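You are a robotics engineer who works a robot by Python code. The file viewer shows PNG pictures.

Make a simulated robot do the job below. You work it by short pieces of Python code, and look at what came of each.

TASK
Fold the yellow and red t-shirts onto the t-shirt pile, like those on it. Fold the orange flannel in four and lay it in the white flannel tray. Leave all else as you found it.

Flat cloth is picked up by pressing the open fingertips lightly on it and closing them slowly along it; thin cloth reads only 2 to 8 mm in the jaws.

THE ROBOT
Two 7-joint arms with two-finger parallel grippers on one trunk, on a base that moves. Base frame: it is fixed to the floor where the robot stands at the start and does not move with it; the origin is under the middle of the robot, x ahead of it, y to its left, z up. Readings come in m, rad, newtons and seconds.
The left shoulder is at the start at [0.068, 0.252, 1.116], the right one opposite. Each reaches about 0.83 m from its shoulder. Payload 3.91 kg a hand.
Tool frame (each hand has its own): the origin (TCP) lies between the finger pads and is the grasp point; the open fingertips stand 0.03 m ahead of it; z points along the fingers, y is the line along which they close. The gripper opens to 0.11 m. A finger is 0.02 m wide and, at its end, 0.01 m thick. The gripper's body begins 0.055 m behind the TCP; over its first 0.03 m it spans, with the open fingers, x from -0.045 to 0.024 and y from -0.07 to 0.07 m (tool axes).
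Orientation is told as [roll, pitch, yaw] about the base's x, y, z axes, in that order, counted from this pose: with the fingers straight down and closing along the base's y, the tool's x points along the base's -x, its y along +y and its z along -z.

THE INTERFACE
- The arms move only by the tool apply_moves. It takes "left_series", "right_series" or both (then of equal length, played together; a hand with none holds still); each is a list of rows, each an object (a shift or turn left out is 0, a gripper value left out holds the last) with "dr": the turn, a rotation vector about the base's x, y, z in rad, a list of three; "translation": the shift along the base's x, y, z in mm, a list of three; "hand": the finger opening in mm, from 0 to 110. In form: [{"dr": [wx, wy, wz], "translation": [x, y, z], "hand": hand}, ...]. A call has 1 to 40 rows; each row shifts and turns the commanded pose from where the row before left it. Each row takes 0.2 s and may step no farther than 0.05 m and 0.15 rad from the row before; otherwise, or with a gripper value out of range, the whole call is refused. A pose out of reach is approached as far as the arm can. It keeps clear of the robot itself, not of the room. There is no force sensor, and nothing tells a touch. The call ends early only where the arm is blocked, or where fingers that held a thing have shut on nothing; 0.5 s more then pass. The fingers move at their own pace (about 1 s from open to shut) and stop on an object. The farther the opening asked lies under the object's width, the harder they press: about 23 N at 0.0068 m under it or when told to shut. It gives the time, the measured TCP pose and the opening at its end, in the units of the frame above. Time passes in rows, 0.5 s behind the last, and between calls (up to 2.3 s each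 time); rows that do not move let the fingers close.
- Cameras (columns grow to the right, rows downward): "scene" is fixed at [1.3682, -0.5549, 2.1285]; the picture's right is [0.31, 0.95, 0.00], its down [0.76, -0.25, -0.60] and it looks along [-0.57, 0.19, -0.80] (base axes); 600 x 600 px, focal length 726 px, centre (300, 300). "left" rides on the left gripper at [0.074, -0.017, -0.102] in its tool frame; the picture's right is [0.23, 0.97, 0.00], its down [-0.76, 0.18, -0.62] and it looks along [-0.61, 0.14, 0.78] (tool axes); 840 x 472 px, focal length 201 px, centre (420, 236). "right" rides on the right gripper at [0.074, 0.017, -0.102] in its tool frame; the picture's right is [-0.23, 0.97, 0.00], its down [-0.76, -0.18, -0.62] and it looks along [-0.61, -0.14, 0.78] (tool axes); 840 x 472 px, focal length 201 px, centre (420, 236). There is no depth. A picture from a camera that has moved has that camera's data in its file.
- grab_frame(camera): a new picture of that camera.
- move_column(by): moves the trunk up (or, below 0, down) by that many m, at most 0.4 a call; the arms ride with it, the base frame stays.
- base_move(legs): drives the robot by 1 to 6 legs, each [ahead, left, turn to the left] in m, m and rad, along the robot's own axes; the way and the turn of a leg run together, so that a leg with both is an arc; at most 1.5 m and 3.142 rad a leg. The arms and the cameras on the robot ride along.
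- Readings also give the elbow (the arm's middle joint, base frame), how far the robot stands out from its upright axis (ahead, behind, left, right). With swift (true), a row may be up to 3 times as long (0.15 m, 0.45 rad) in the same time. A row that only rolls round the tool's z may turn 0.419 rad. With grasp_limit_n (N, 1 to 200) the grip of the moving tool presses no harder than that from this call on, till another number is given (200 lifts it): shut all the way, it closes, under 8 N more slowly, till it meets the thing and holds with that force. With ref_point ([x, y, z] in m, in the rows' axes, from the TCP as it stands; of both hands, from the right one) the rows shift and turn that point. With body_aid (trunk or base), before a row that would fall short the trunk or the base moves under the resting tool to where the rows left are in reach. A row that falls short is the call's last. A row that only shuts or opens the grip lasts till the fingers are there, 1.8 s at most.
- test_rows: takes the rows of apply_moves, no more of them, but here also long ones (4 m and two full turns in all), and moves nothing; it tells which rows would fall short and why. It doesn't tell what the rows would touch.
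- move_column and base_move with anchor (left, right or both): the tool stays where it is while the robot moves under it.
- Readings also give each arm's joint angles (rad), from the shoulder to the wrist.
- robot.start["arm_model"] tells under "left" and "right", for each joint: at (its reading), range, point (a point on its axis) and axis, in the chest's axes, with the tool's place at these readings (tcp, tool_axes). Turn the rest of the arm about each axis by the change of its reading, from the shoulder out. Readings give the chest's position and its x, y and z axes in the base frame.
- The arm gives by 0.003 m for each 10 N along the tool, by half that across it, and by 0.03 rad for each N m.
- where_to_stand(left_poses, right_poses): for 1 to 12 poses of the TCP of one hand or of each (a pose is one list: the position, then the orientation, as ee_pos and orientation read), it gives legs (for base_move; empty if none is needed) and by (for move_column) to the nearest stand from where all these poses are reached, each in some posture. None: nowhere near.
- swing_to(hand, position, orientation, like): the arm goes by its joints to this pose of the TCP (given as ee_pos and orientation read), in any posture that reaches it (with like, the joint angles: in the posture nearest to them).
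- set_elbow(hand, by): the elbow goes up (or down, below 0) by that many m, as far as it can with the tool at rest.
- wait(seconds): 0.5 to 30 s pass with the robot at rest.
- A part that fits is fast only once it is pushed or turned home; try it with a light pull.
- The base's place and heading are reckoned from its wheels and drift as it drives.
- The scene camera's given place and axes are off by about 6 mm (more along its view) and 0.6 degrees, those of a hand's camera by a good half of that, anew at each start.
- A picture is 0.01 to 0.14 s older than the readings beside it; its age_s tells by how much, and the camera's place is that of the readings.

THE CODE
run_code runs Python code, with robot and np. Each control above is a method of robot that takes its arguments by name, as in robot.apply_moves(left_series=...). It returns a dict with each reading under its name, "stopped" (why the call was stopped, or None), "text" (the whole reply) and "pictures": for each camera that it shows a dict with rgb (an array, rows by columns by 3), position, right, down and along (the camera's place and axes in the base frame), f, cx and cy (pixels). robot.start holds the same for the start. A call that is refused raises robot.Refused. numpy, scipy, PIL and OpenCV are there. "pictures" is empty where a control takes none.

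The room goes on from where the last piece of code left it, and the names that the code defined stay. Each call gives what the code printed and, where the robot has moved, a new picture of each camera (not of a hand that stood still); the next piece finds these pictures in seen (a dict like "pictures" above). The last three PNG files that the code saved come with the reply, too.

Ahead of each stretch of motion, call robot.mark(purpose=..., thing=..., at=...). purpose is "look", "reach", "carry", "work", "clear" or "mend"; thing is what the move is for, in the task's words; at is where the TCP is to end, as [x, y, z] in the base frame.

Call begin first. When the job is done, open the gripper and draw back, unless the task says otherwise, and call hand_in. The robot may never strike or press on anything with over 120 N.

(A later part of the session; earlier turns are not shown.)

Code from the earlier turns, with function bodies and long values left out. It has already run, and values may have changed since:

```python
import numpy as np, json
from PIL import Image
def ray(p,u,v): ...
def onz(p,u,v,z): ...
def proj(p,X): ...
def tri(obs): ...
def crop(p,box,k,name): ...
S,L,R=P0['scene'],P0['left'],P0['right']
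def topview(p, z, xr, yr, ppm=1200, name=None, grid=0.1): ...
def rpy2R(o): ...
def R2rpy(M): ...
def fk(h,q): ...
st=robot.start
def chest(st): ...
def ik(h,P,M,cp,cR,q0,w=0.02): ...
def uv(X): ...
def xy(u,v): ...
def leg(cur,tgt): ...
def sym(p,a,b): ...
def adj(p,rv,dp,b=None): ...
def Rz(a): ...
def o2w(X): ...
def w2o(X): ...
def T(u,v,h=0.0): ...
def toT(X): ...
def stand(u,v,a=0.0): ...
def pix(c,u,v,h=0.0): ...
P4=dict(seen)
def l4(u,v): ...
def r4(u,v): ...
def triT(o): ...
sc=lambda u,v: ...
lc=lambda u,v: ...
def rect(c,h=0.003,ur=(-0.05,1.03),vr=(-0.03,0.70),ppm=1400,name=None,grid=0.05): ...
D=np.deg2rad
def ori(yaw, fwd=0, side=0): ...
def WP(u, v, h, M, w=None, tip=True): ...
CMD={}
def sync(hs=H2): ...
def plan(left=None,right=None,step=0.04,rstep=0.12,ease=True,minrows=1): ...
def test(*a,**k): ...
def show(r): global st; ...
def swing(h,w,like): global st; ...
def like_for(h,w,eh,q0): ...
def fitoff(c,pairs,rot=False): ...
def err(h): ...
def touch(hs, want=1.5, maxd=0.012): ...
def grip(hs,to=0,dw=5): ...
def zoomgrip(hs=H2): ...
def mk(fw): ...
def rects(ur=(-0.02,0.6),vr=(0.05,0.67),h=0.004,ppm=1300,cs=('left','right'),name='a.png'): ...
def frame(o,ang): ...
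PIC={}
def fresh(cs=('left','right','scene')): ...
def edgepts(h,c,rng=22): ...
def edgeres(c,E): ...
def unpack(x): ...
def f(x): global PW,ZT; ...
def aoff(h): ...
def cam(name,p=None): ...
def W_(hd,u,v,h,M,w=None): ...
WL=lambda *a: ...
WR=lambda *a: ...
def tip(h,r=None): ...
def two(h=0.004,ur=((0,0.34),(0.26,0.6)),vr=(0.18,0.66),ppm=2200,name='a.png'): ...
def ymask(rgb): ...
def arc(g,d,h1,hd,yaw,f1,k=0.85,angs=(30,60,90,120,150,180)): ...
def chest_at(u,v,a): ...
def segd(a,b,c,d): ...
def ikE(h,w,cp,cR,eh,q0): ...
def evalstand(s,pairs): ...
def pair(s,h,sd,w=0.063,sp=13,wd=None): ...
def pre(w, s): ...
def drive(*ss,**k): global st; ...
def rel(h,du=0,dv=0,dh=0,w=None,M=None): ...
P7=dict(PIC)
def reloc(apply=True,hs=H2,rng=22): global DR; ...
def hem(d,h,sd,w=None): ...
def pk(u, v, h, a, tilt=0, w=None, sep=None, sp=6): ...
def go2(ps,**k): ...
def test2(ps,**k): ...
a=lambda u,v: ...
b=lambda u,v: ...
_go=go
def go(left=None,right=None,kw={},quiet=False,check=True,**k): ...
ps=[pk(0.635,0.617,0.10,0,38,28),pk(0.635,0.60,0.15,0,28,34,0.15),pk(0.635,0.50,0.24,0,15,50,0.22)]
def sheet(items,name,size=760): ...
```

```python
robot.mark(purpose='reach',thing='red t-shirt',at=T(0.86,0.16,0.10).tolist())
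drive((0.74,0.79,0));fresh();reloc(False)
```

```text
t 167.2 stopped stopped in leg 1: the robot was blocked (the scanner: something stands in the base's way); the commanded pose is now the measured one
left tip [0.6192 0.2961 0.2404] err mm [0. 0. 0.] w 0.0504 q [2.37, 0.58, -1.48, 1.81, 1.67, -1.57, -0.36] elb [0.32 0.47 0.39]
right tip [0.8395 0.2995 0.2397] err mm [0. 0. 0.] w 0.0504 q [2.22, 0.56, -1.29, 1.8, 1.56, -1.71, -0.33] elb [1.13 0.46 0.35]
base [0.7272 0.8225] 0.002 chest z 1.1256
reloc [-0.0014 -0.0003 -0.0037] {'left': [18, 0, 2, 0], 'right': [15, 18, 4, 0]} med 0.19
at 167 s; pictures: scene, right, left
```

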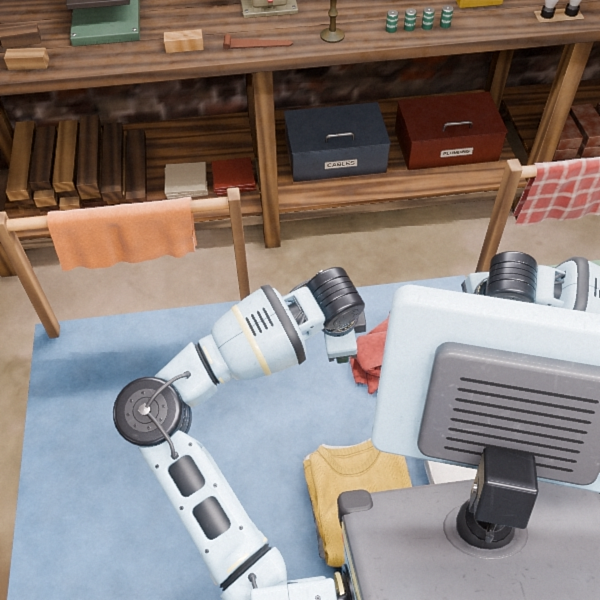

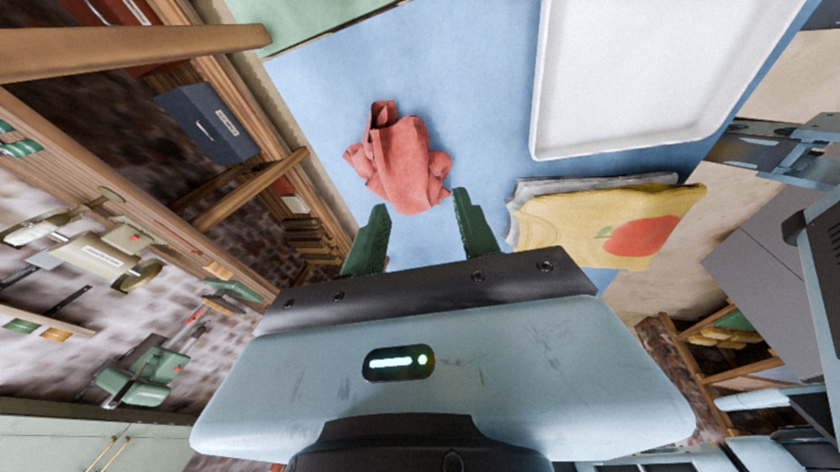

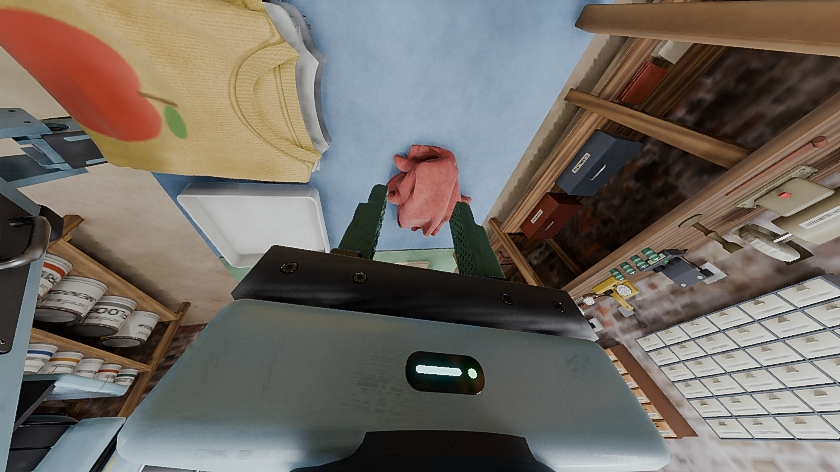

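```python
P8=dict(PIC)
go(None,[WR(0.875,0.175,0.135,ori(90,10,12),40)]);fresh(('right',))
sheet([(P8['right'],(330,90,465,225)),(P8['left'],(375,135,480,245))],'a.png')
crop(PIC['right'],(270,60,570,290),5,'b.png')
```

```text
t 168.9 stopped None
left tip [0.6191 0.2961 0.2403] err mm [0. 0. 0.] w 0.0504 q [2.37, 0.58, -1.48, 1.81, 1.67, -1.57, -0.36] elb [0.32 0.47 0.39]
right tip [0.875  0.1747 0.1348] err mm [-0.2  0.1 -0.2] w 0.0403 q [2.02, 0.49, -1.33, 1.28, 1.5, -1.49, -0.8] elb [1.11 0.45 0.29]
base [0.7272 0.8225] 0.002 chest z 1.1254
at 169 s; pictures: scene, right, a.png, b.png
```

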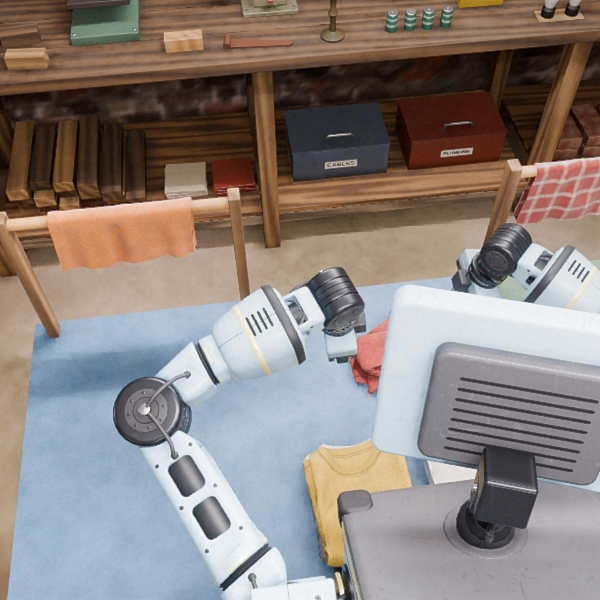

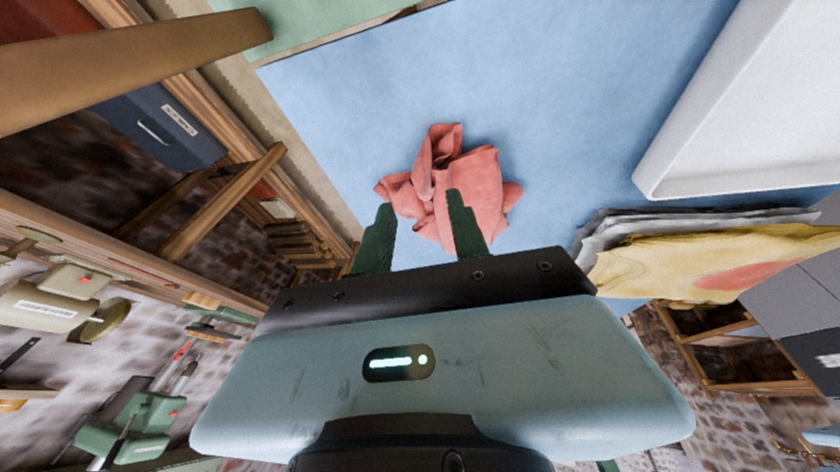

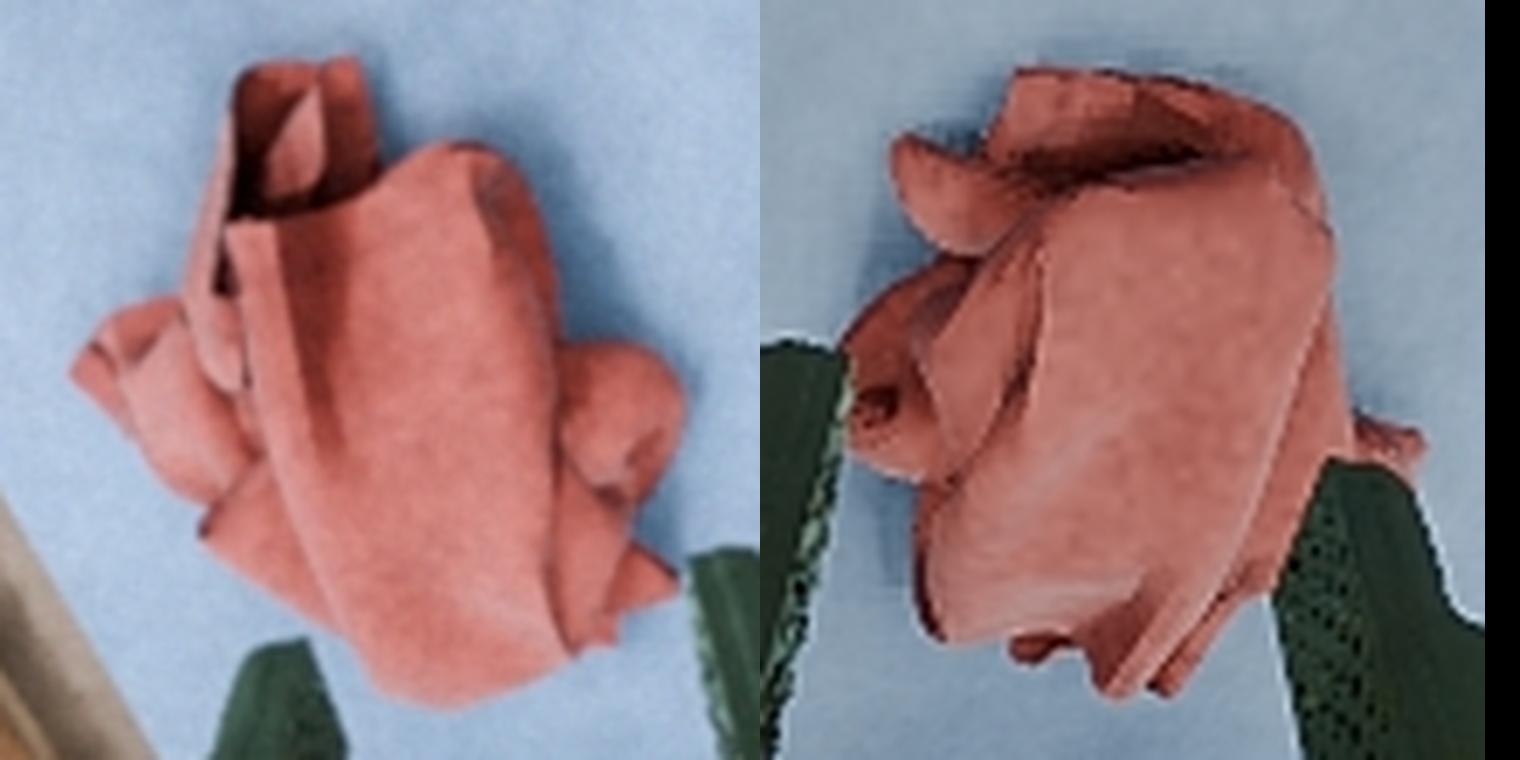

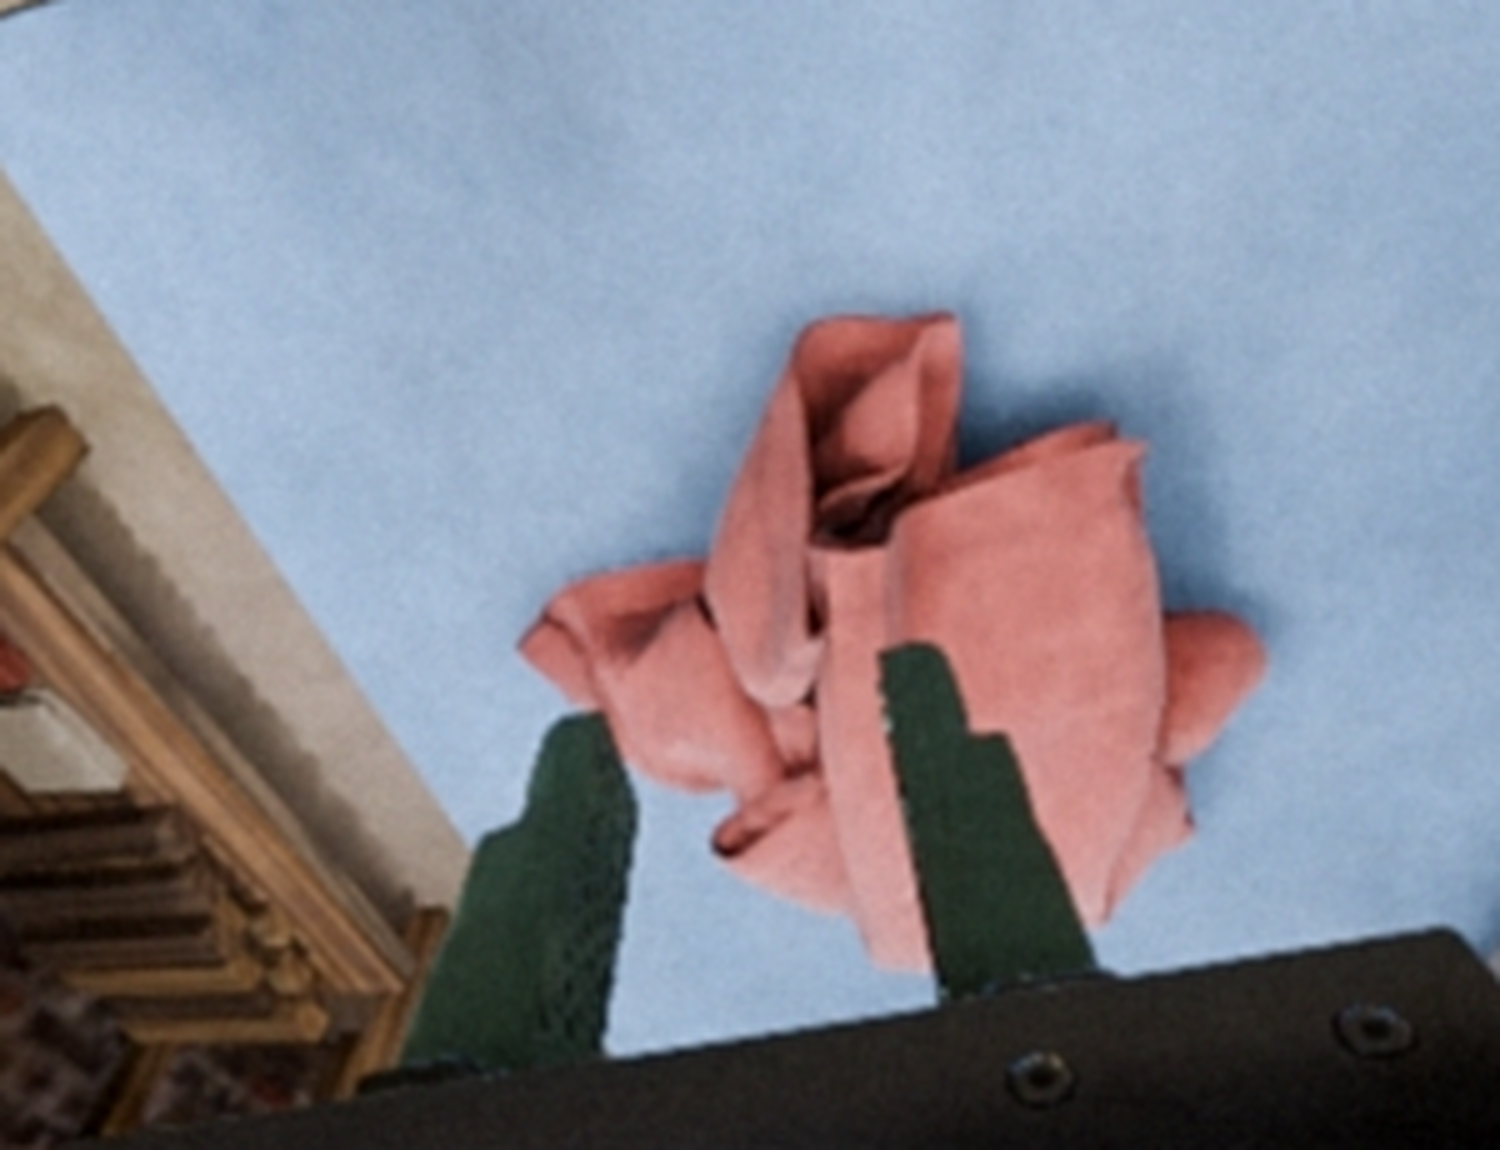

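```python
c8r,c8l,cr,cs=cam('right',P8['right']),cam('left',P8['left']),cam('right'),cam('scene',S)
print(triT([(c8r,374.4,130.5),(c8l,426.4,235.7),(cr,440,170),(cs,439.2,333.7)]))
print('band near corner',triT([(c8r,330+465/5.63,90+150/5.63),(cr,270+1140/5,60+445/5),(cs,340+655/6.33,295+420/6.33),(c8l,375+180/6.9,135+640/6.9)]))
print('tube tip',triT([(c8r,330+350/5.63,90+60/5.63),(cr,270+955/5,60+315/5),(cs,340+700/6.33,295+365/6.33)]))
print('back tip',triT([(c8r,330+70/5.63,90+372/5.63),(cr,270+517/5,60+648/5),(cs,340+412/6.33,295+62/6.33)]))
print('back fold',triT([(c8r,330+198/5.63,90+535/5.63),(cr,270+712/5,60+843/5)]))
```

```text
(array([0.8506, 0.1813, 0.0525]), [0.0012, 0.0018, 0.0006, 0.0007])
band near corner (array([0.8504, 0.2389, 0.029 ]), [0.0021, 0.0047, 0.005, 0.0024])
tube tip (array([0.876 , 0.2045, 0.009 ]), [0.0007, 0.0021, 0.0016])
back tip (array([0.807 , 0.0688, 0.0125]), [0.001, 0.0006, 0.001])
back fold (array([0.7645, 0.1255, 0.0602]), [0.0014, 0.0014])
at 169 s; pictures: none, as the robot has not moved
```

```python
o=ori(88,6,10)
robot.mark(purpose='reach',thing='red t-shirt',at=WR(0.838,0.182,0.036,o)[0].tolist())
go(None,[WR(0.845,0.182,0.08,o,26),WR(0.838,0.182,0.037,o,26)],step=0.025);zoomgrip()
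```

```text
t 170.5 stopped None
left tip [0.6191 0.2961 0.2402] err mm [ 0.   0.  -0.1] w 0.0504 q [2.37, 0.58, -1.48, 1.81, 1.67, -1.57, -0.36] elb [0.32 0.47 0.39]
right tip [0.8372 0.1823 0.0369] err mm [ 0.3 -0.8 -0.1] w 0.0253 q [1.9, 0.39, -1.41, 1.2, 1.44, -1.4, -0.74] elb [1.08 0.44 0.25]
base [0.7272 0.8225] 0.002 chest z 1.1254
at 171 s; pictures: scene, right, g.png
```

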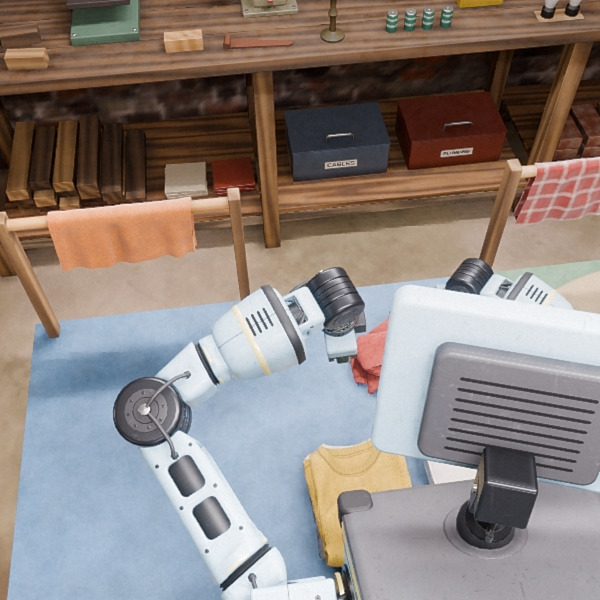

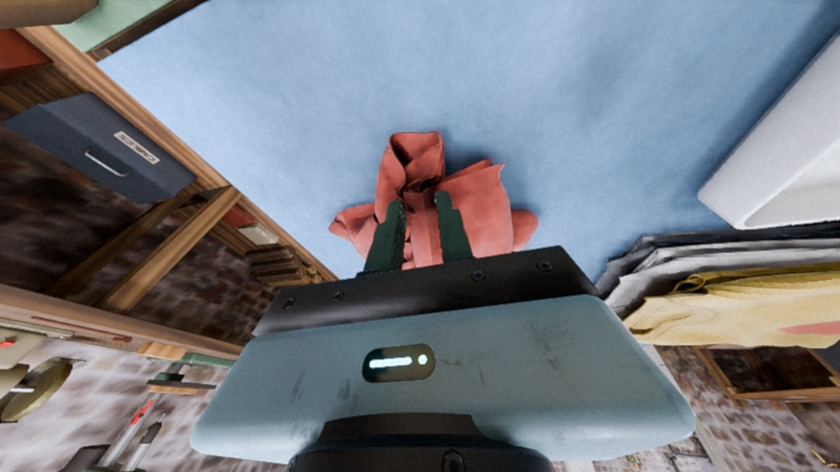

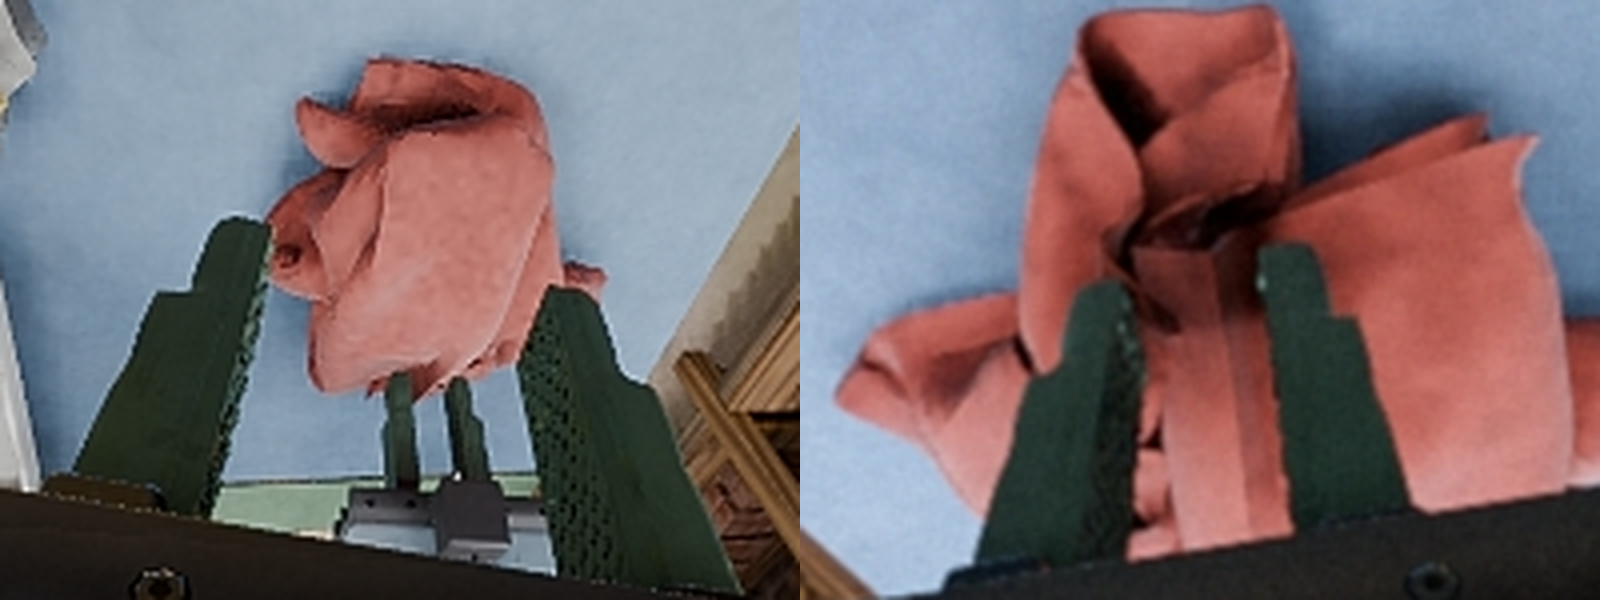

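```python
robot.mark(purpose='work',thing='red t-shirt',at=CMD['right'][0].tolist())
go(None,[rel('right',0,0,-0.006,21),rel('right',0,0,-0.007,0)],minrows=1,quiet=True) if False else None
go(None,[rel('right',0,0,-0.007)],quiet=True);grip(['right']);zoomgrip()
```

```text
t 178.1 stopped None
left tip [0.6192 0.2961 0.2404] err mm [0. 0. 0.] w 0.0504 q [2.37, 0.58, -1.48, 1.81, 1.67, -1.57, -0.36] elb [0.32 0.47 0.39]
right tip [0.8382 0.1815 0.0297] err mm [-0.4  0.3 -0.3] w 0.0041 q [1.89, 0.38, -1.42, 1.19, 1.43, -1.39, -0.75] elb [1.07 0.44 0.24]
base [0.7272 0.8225] 0.002 chest z 1.1254
at 178 s; pictures: scene, right, g.png
```

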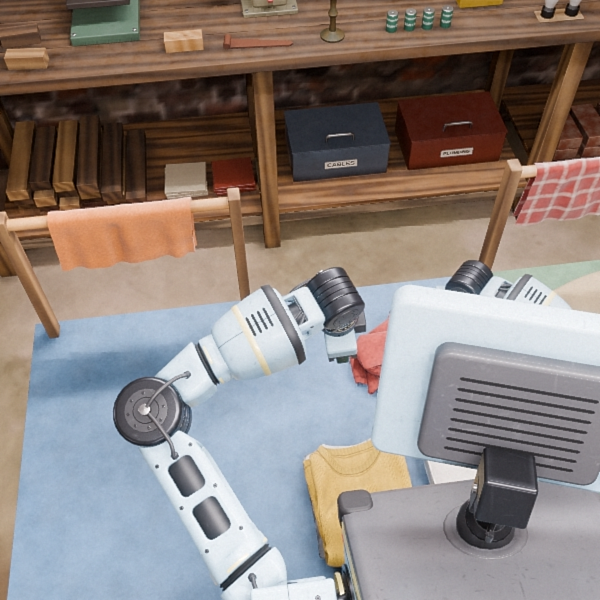

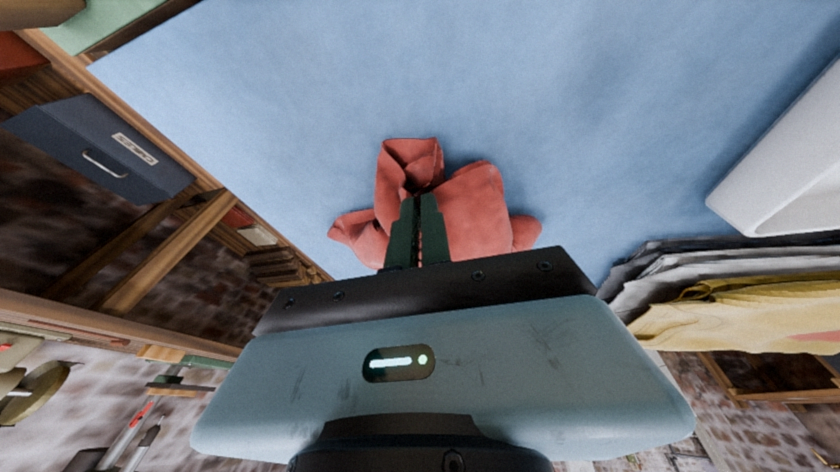

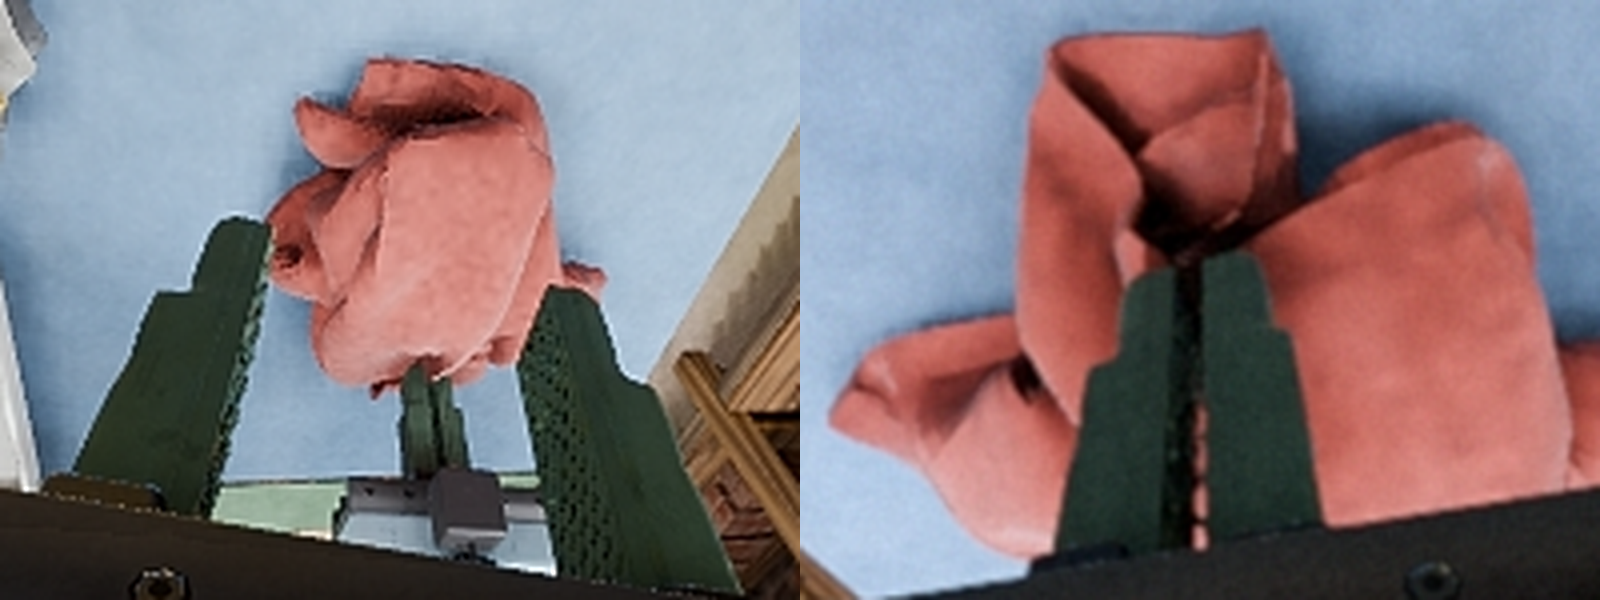

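```python
Rw=[WR(0.83,0.19,0.12,ori(88,10,10)),WR(0.81,0.21,0.33,ori(88,25,12)),WR(0.80,0.23,0.54,ori(88,40,15))]
Lw=[WL(0.59,0.30,0.24,ori(-90,12,-20),50),WL(0.57,0.29,0.24,ori(-90,10,-45),50),WL(0.56,0.28,0.24,ori(-90,8,-62),50)]
robot.mark(purpose='work',thing='red t-shirt',at=Rw[-1][0].tolist())
go(Lw,Rw,step=0.035);fresh()
```

```text
t 181.8 stopped None
left tip [0.5595 0.2801 0.2395] err mm [ 0.2 -0.6 -0.6] w 0.0504 q [1.84, 1.03, -1.14, 1.74, 2.29, -1.04, -1.02] elb [0.2  0.56 0.27]
right tip [0.8004 0.2306 0.5405] err mm [0.7 0.3 0.4] w 0.0039 q [2.66, 0.27, -1.14, 1.13, 1.45, -1.69, -0.62] elb [1.04 0.49 0.49]
base [0.7272 0.8225] 0.002 chest z 1.1261
at 183 s; pictures: scene, right, left
```

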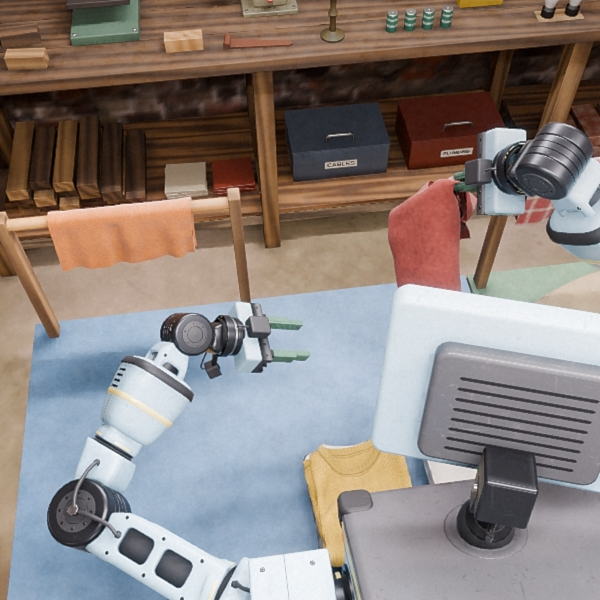

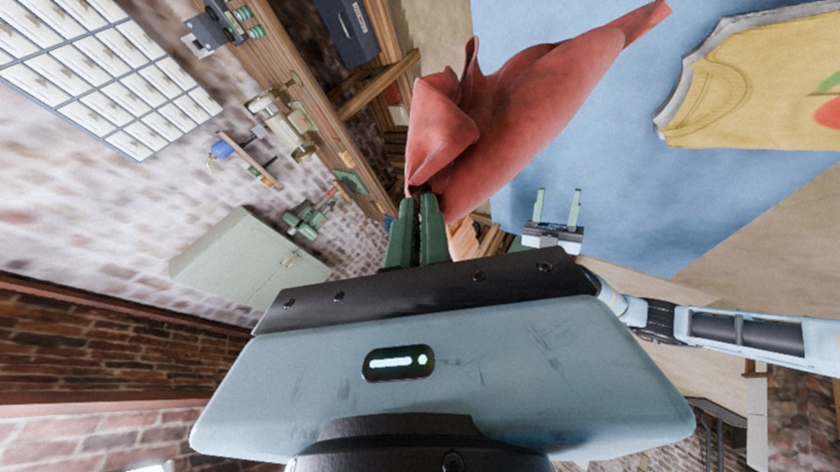

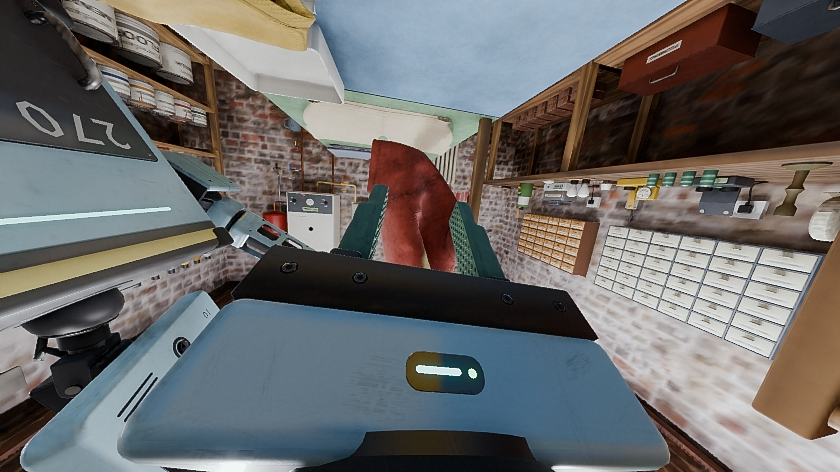

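```python
P9=dict(PIC)
crop(PIC['right'],(390,0,690,240),5,'a.png')
sheet([(PIC['left'],(340,125,490,280)),(PIC['scene'],(375,165,505,295))],'b.png')
cl,cr=cam('left'),cam('right')
print(triT([(cl,374,139),(cr,672,12)]))
```

```text
(array([0.7737, 0.3314, 0.1481]), [0.0045, 0.0045])
at 183 s; pictures: a.png, b.png
```

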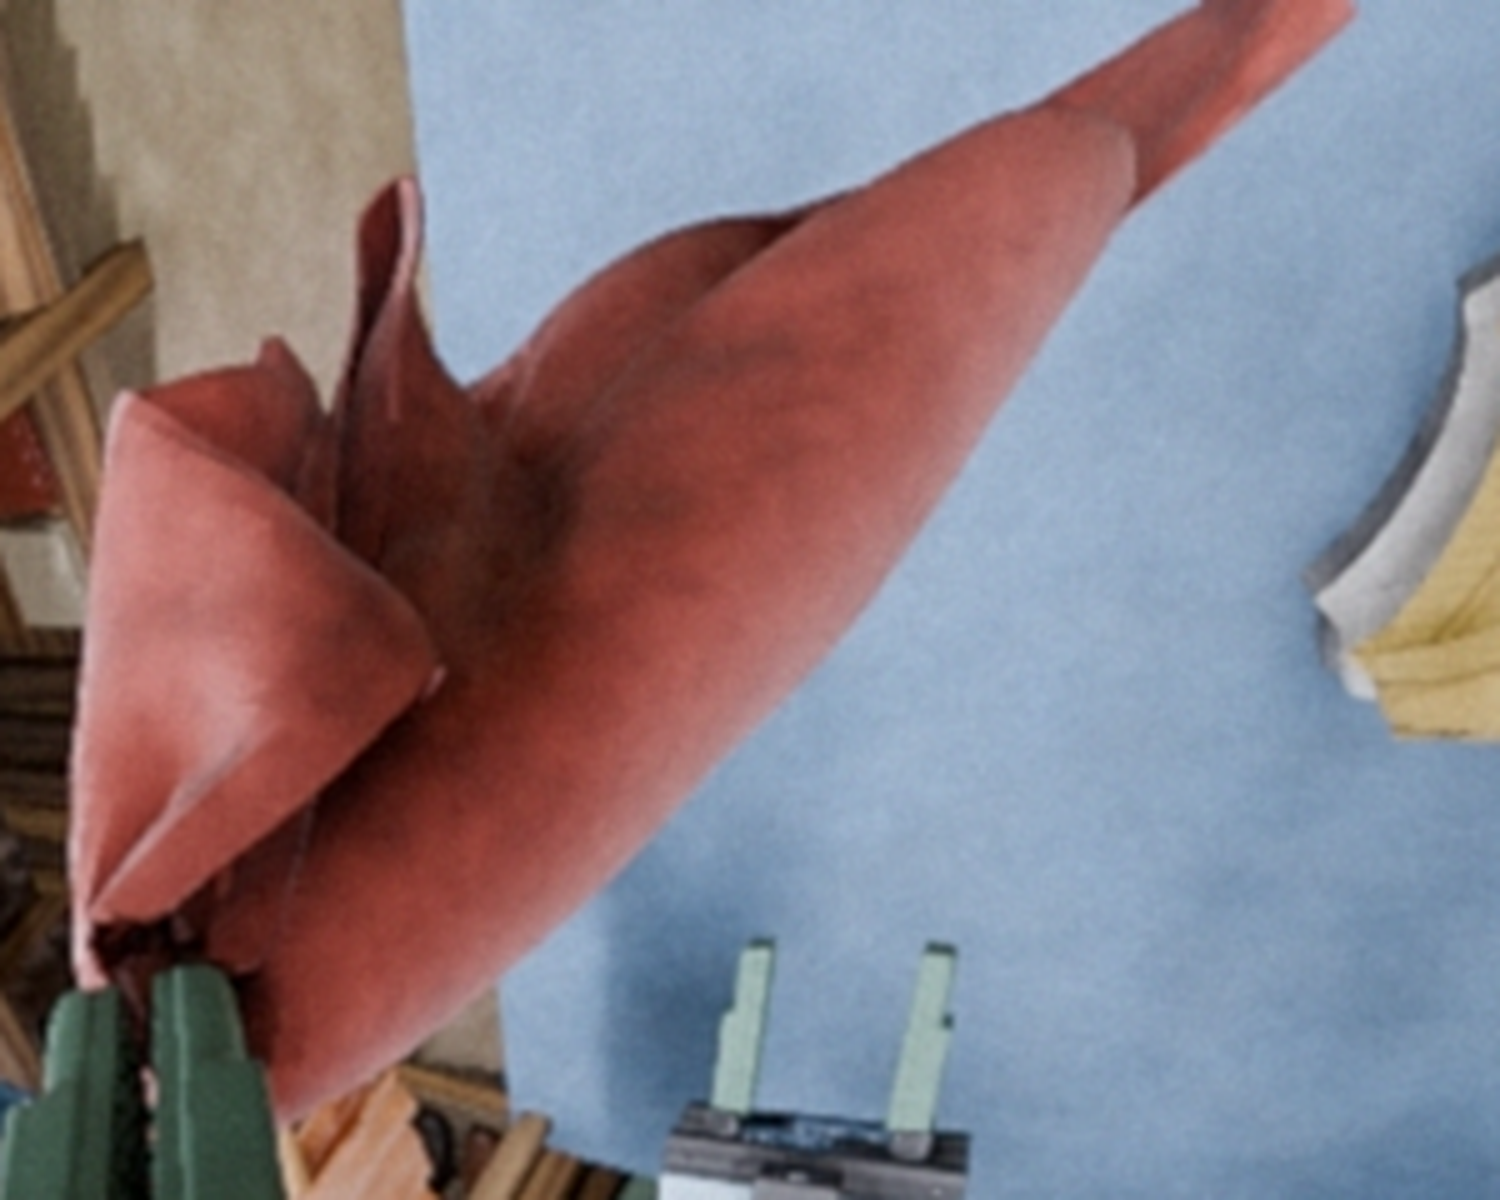

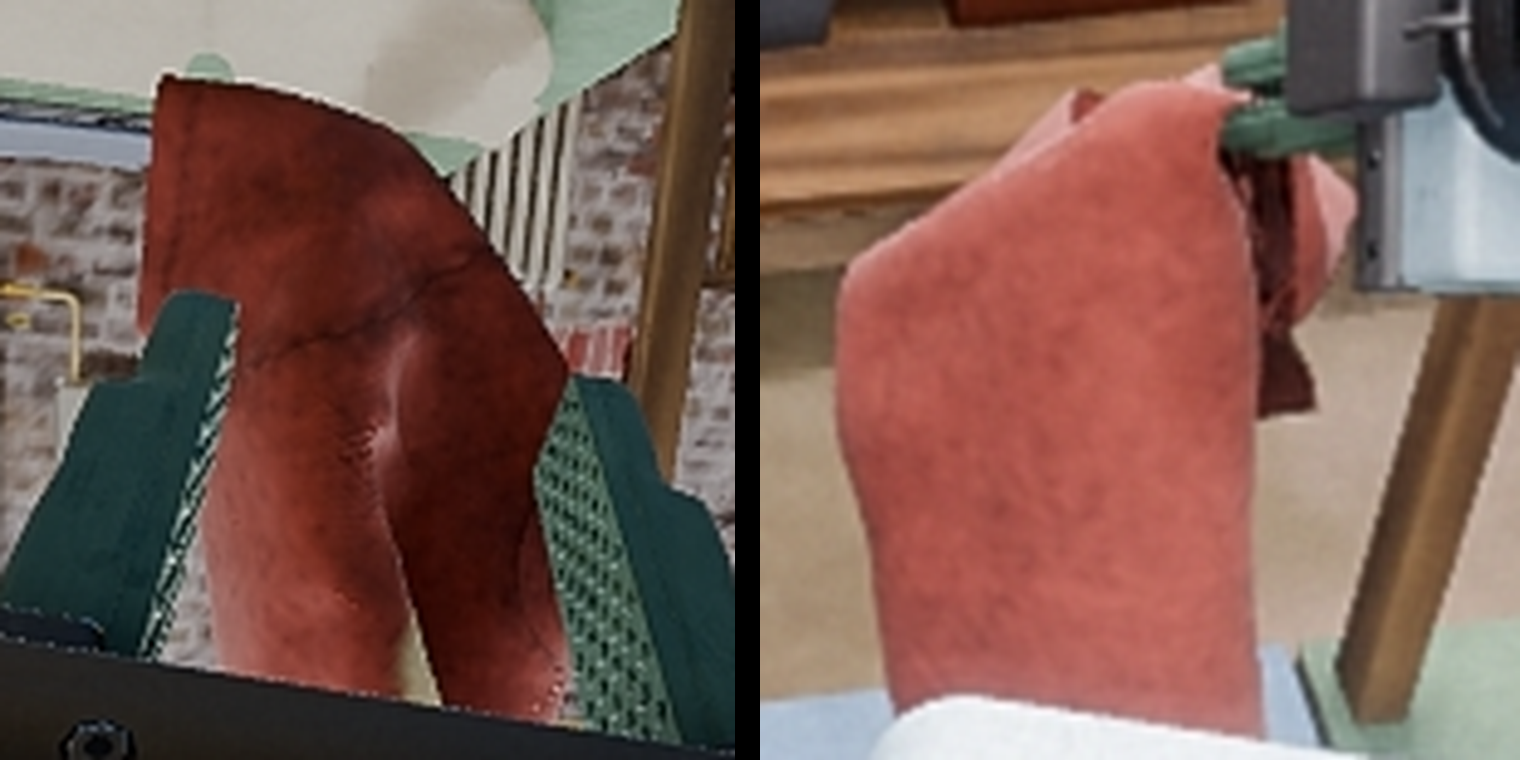

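```python
robot.mark(purpose='carry',thing='red t-shirt',at=T(0.37,0.31,0.56).tolist())
drive((0.29,0.90,0));fresh();reloc(False)
```

```text
t 187.4 stopped None
left tip [0.1066 0.3615 0.2398] err mm [0. 0. 0.] w 0.0504 q [1.85, 1.03, -1.14, 1.74, 2.29, -1.04, -1.02] elb [-0.25  0.65  0.27]
right tip [0.3465 0.3092 0.5396] err mm [0. 0. 0.] w 0.0039 q [2.65, 0.27, -1.14, 1.13, 1.45, -1.69, -0.62] elb [0.59 0.56 0.49]
base [0.2821 0.9035] 0.011 chest z 1.126
reloc [-0.0014  0.0039  0.0119] {'left': [45, 37, 23, 0], 'right': [4, 0, 8, 32]} med 0.33
at 188 s; pictures: scene, right, left
```

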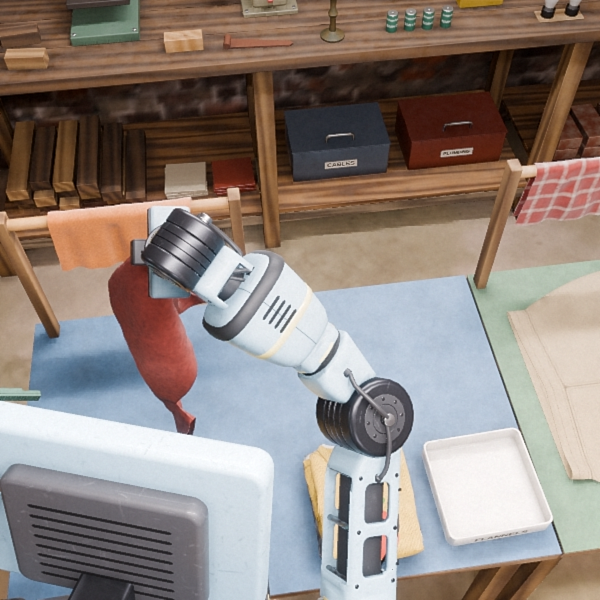

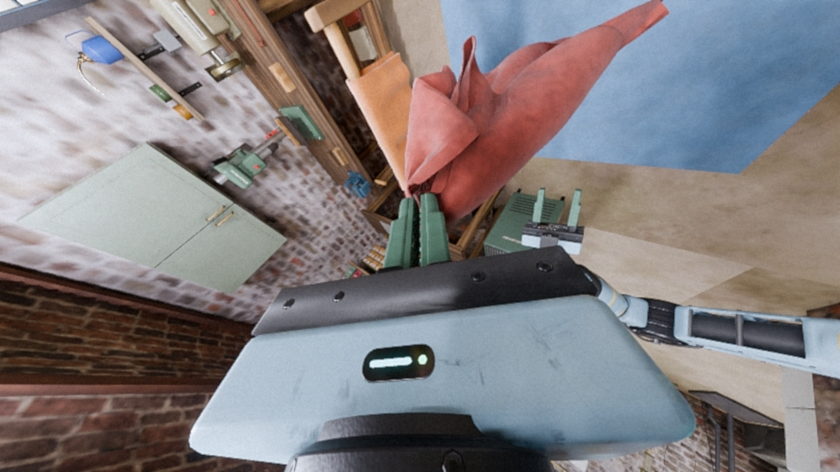

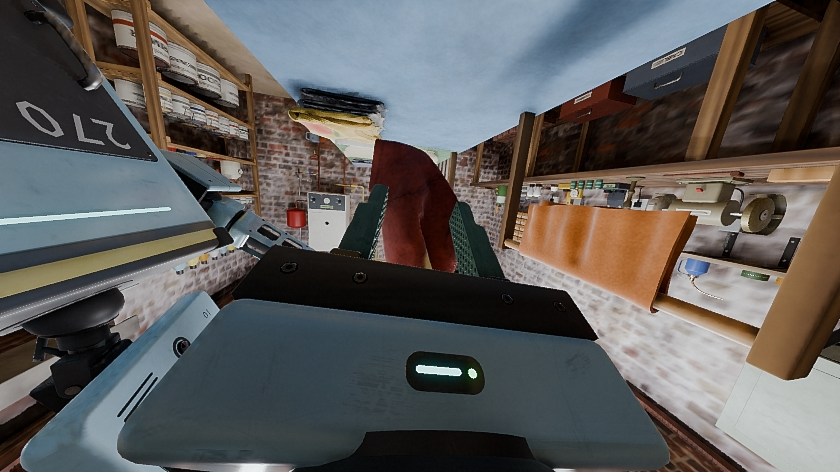

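```python
reloc(True);cl,cr,cs=cam('left'),cam('right'),cam('scene')
tp,e=triT([(cl,376,139),(cr,668,12),(cs,191,434)]);print(tp,e,tip('right'))
def turn(M,a): return Rz(D(a))@M
def cw(d,a): # rotate a (u,v) vector by a degrees, anticlockwise from above
    c,s=np.cos(D(a)),np.sin(D(a));return np.array([c*d[0]+s*d[1],-s*d[0]+c*d[1]])
g=np.array([0.41,0.34,0.61]);d=tp-tip('right');t2=g+np.r_[cw(d[:2],-45),d[2]];print(t2)
oG=turn(ori(-90,0,-105),45)
def zdir(M): return toT(T(0,0,0)+M[:,2])
pg=t2+[0,0,0.022]-0.07*zdir(oG);print(pg,zdir(oG))
Rw=[WR(*g,turn(CMD['right'][1],-45))];Lw=[WL(*pg,oG,60)]
test(Lw,Rw,step=0.025,rstep=0.08)
```

```text
reloc [-0.0014  0.0039  0.0119] {'left': [45, 37, 23, 0], 'right': [4, 0, 8, 32]} med 0.33
[0.3346 0.4007 0.1516] [0.0059, 0.0109, 0.0126] [0.3496 0.3066 0.5396]
[0.3328 0.3959 0.2219]
[0.285  0.4437 0.2258] [ 0.683  -0.683   0.2588]
rows 14
every row is in reach
at 189 s; pictures: scene
```

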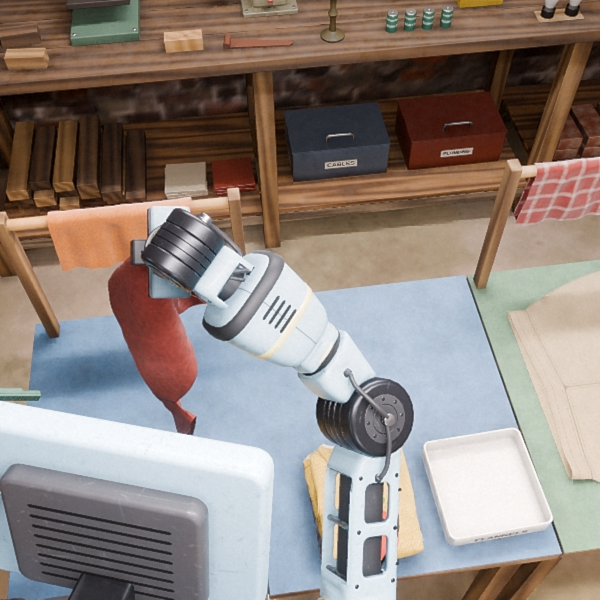

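```python
robot.mark(purpose='reach',thing='red t-shirt',at=WL(*(t2+[0,0,0.022]),oG)[0].tolist())
go(Lw,Rw,step=0.025,rstep=0.08);fresh();crop(PIC['left'],(280,80,580,290),4,'a.png')
```

```text
t 192.4 stopped None
left tip [0.2846 0.4441 0.226 ] err mm [ 0.4 -0.4  0.2] w 0.0593 q [1.93, 0.7, -1.93, 2.41, 2.28, 1.07, -1.16] elb [-0.16  0.57  0.25]
right tip [0.4099 0.3406 0.6102] err mm [ 0.6 -0.2  0.2] w 0.0039 q [2.91, 0.04, -1.32, 0.72, 1.23, -2.01, -0.26] elb [0.52 0.61 0.55]
base [0.2922 0.9017] 0.023 chest z 1.1252
at 193 s; pictures: scene, right, left, a.png
```

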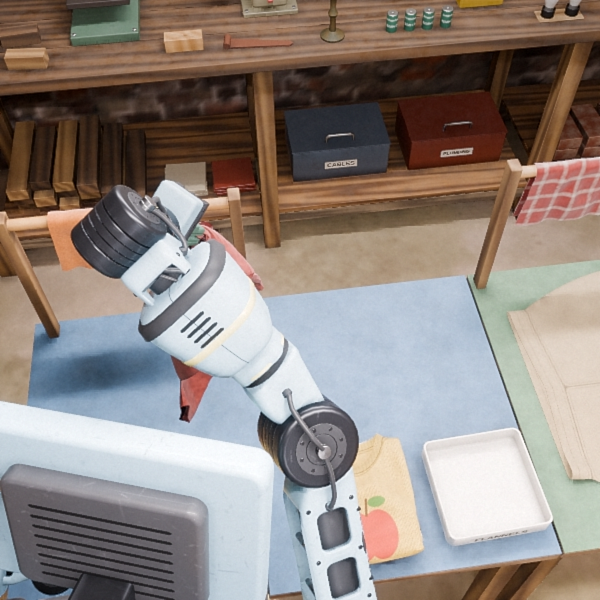

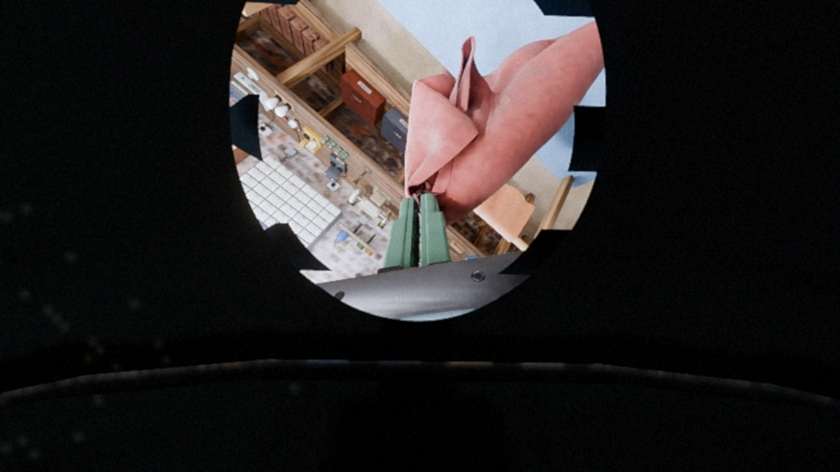

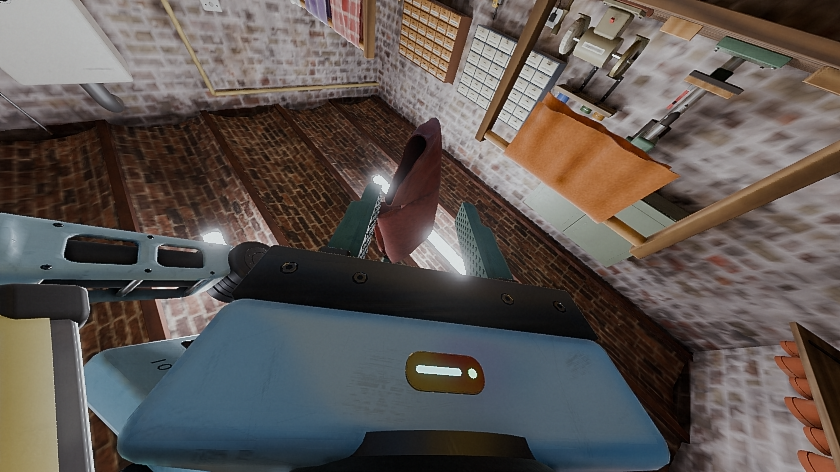

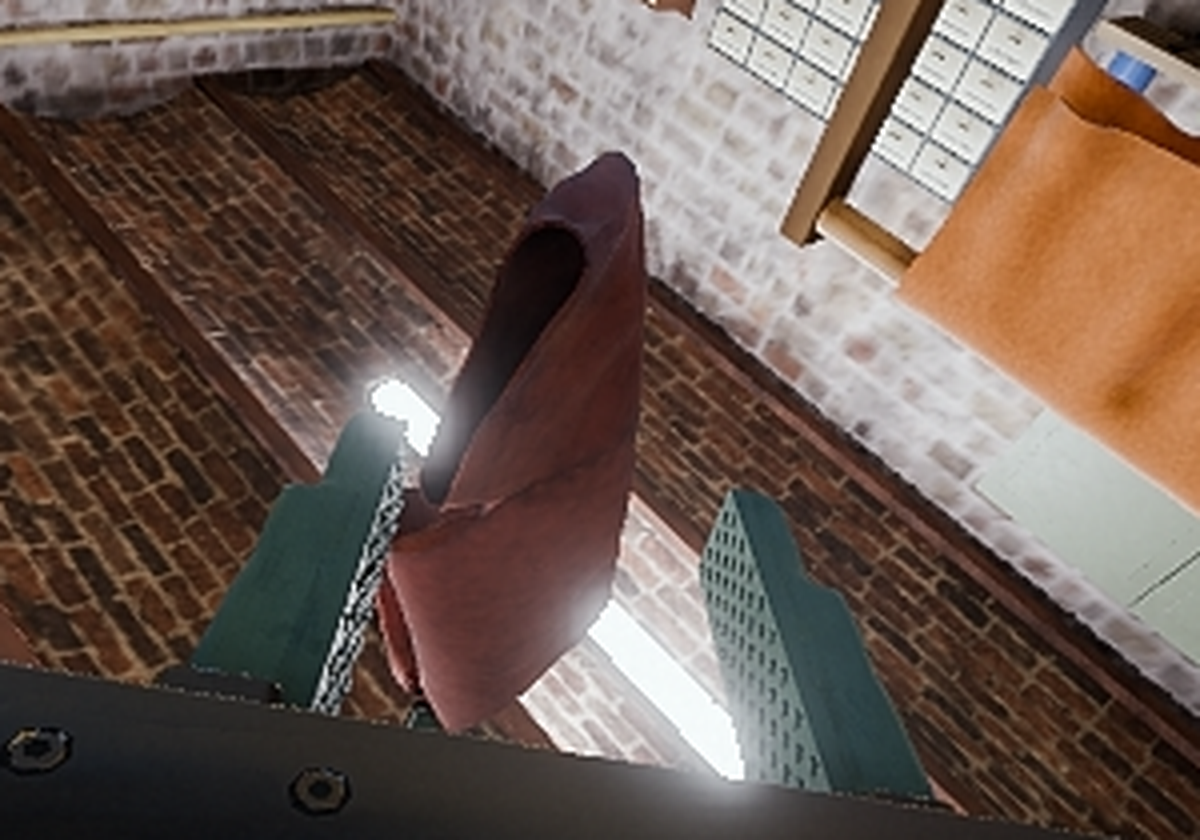

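```python
cl,cs=cam('left'),cam('scene');crop(PIC['scene'],(160,340,230,430),10,'a.png')
print(triT([(cl,418.75,136),(cs,185,421)]))
Mg=rpy2R(st['left_orientation']);pg_=np.array(st['left_ee_pos'])+aoff('left')
def intool(X,h='left'):
    M=rpy2R(st[h+'_orientation']);return M.T@(T(*X)-np.array(st[h+'_ee_pos'])-aoff(h))
X,e=triT([(cl,418.75,136),(cs,185,421)]);print(intool(X))
```

```text
(array([0.3416, 0.3978, 0.2136]), [0.0017, 0.0017])
[ 0.0311 -0.0077  0.0973]
at 193 s; pictures: a.png
```

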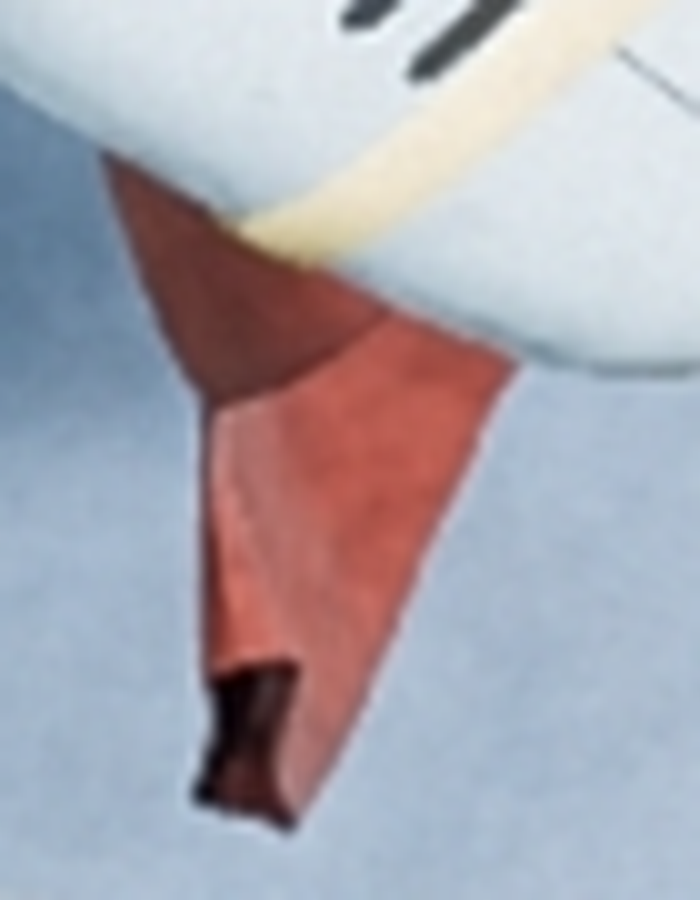

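```python
def rtool(h,d,w=None):
    p,M,_=CMD[h];return (p+M@np.array(d),M,w)
go([rtool('left',[0.012,-0.011,0.05],52),rtool('left',[0.014,-0.012,0.095],46)],step=0.025);fresh();crop(PIC['left'],(280,80,580,290),4,'a.png');crop(PIC['scene'],(140,350,230,450),8,'b.png')
```

```text
t 194.5 stopped None
left tip [0.3611 0.3846 0.2371] err mm [-0.2  0.2  0.1] w 0.0478 q [1.95, 0.45, -1.84, 2.13, 2.41, 1.02, -1.13] elb [-0.09  0.53  0.25]
right tip [0.4097 0.3402 0.6099] err mm [ 0.2 -0.3 -0.1] w 0.0039 q [2.91, 0.04, -1.32, 0.73, 1.24, -2.01, -0.25] elb [0.52 0.61 0.55]
base [0.2922 0.9017] 0.023 chest z 1.1263
at 194 s; pictures: scene, left, a.png, b.png
```

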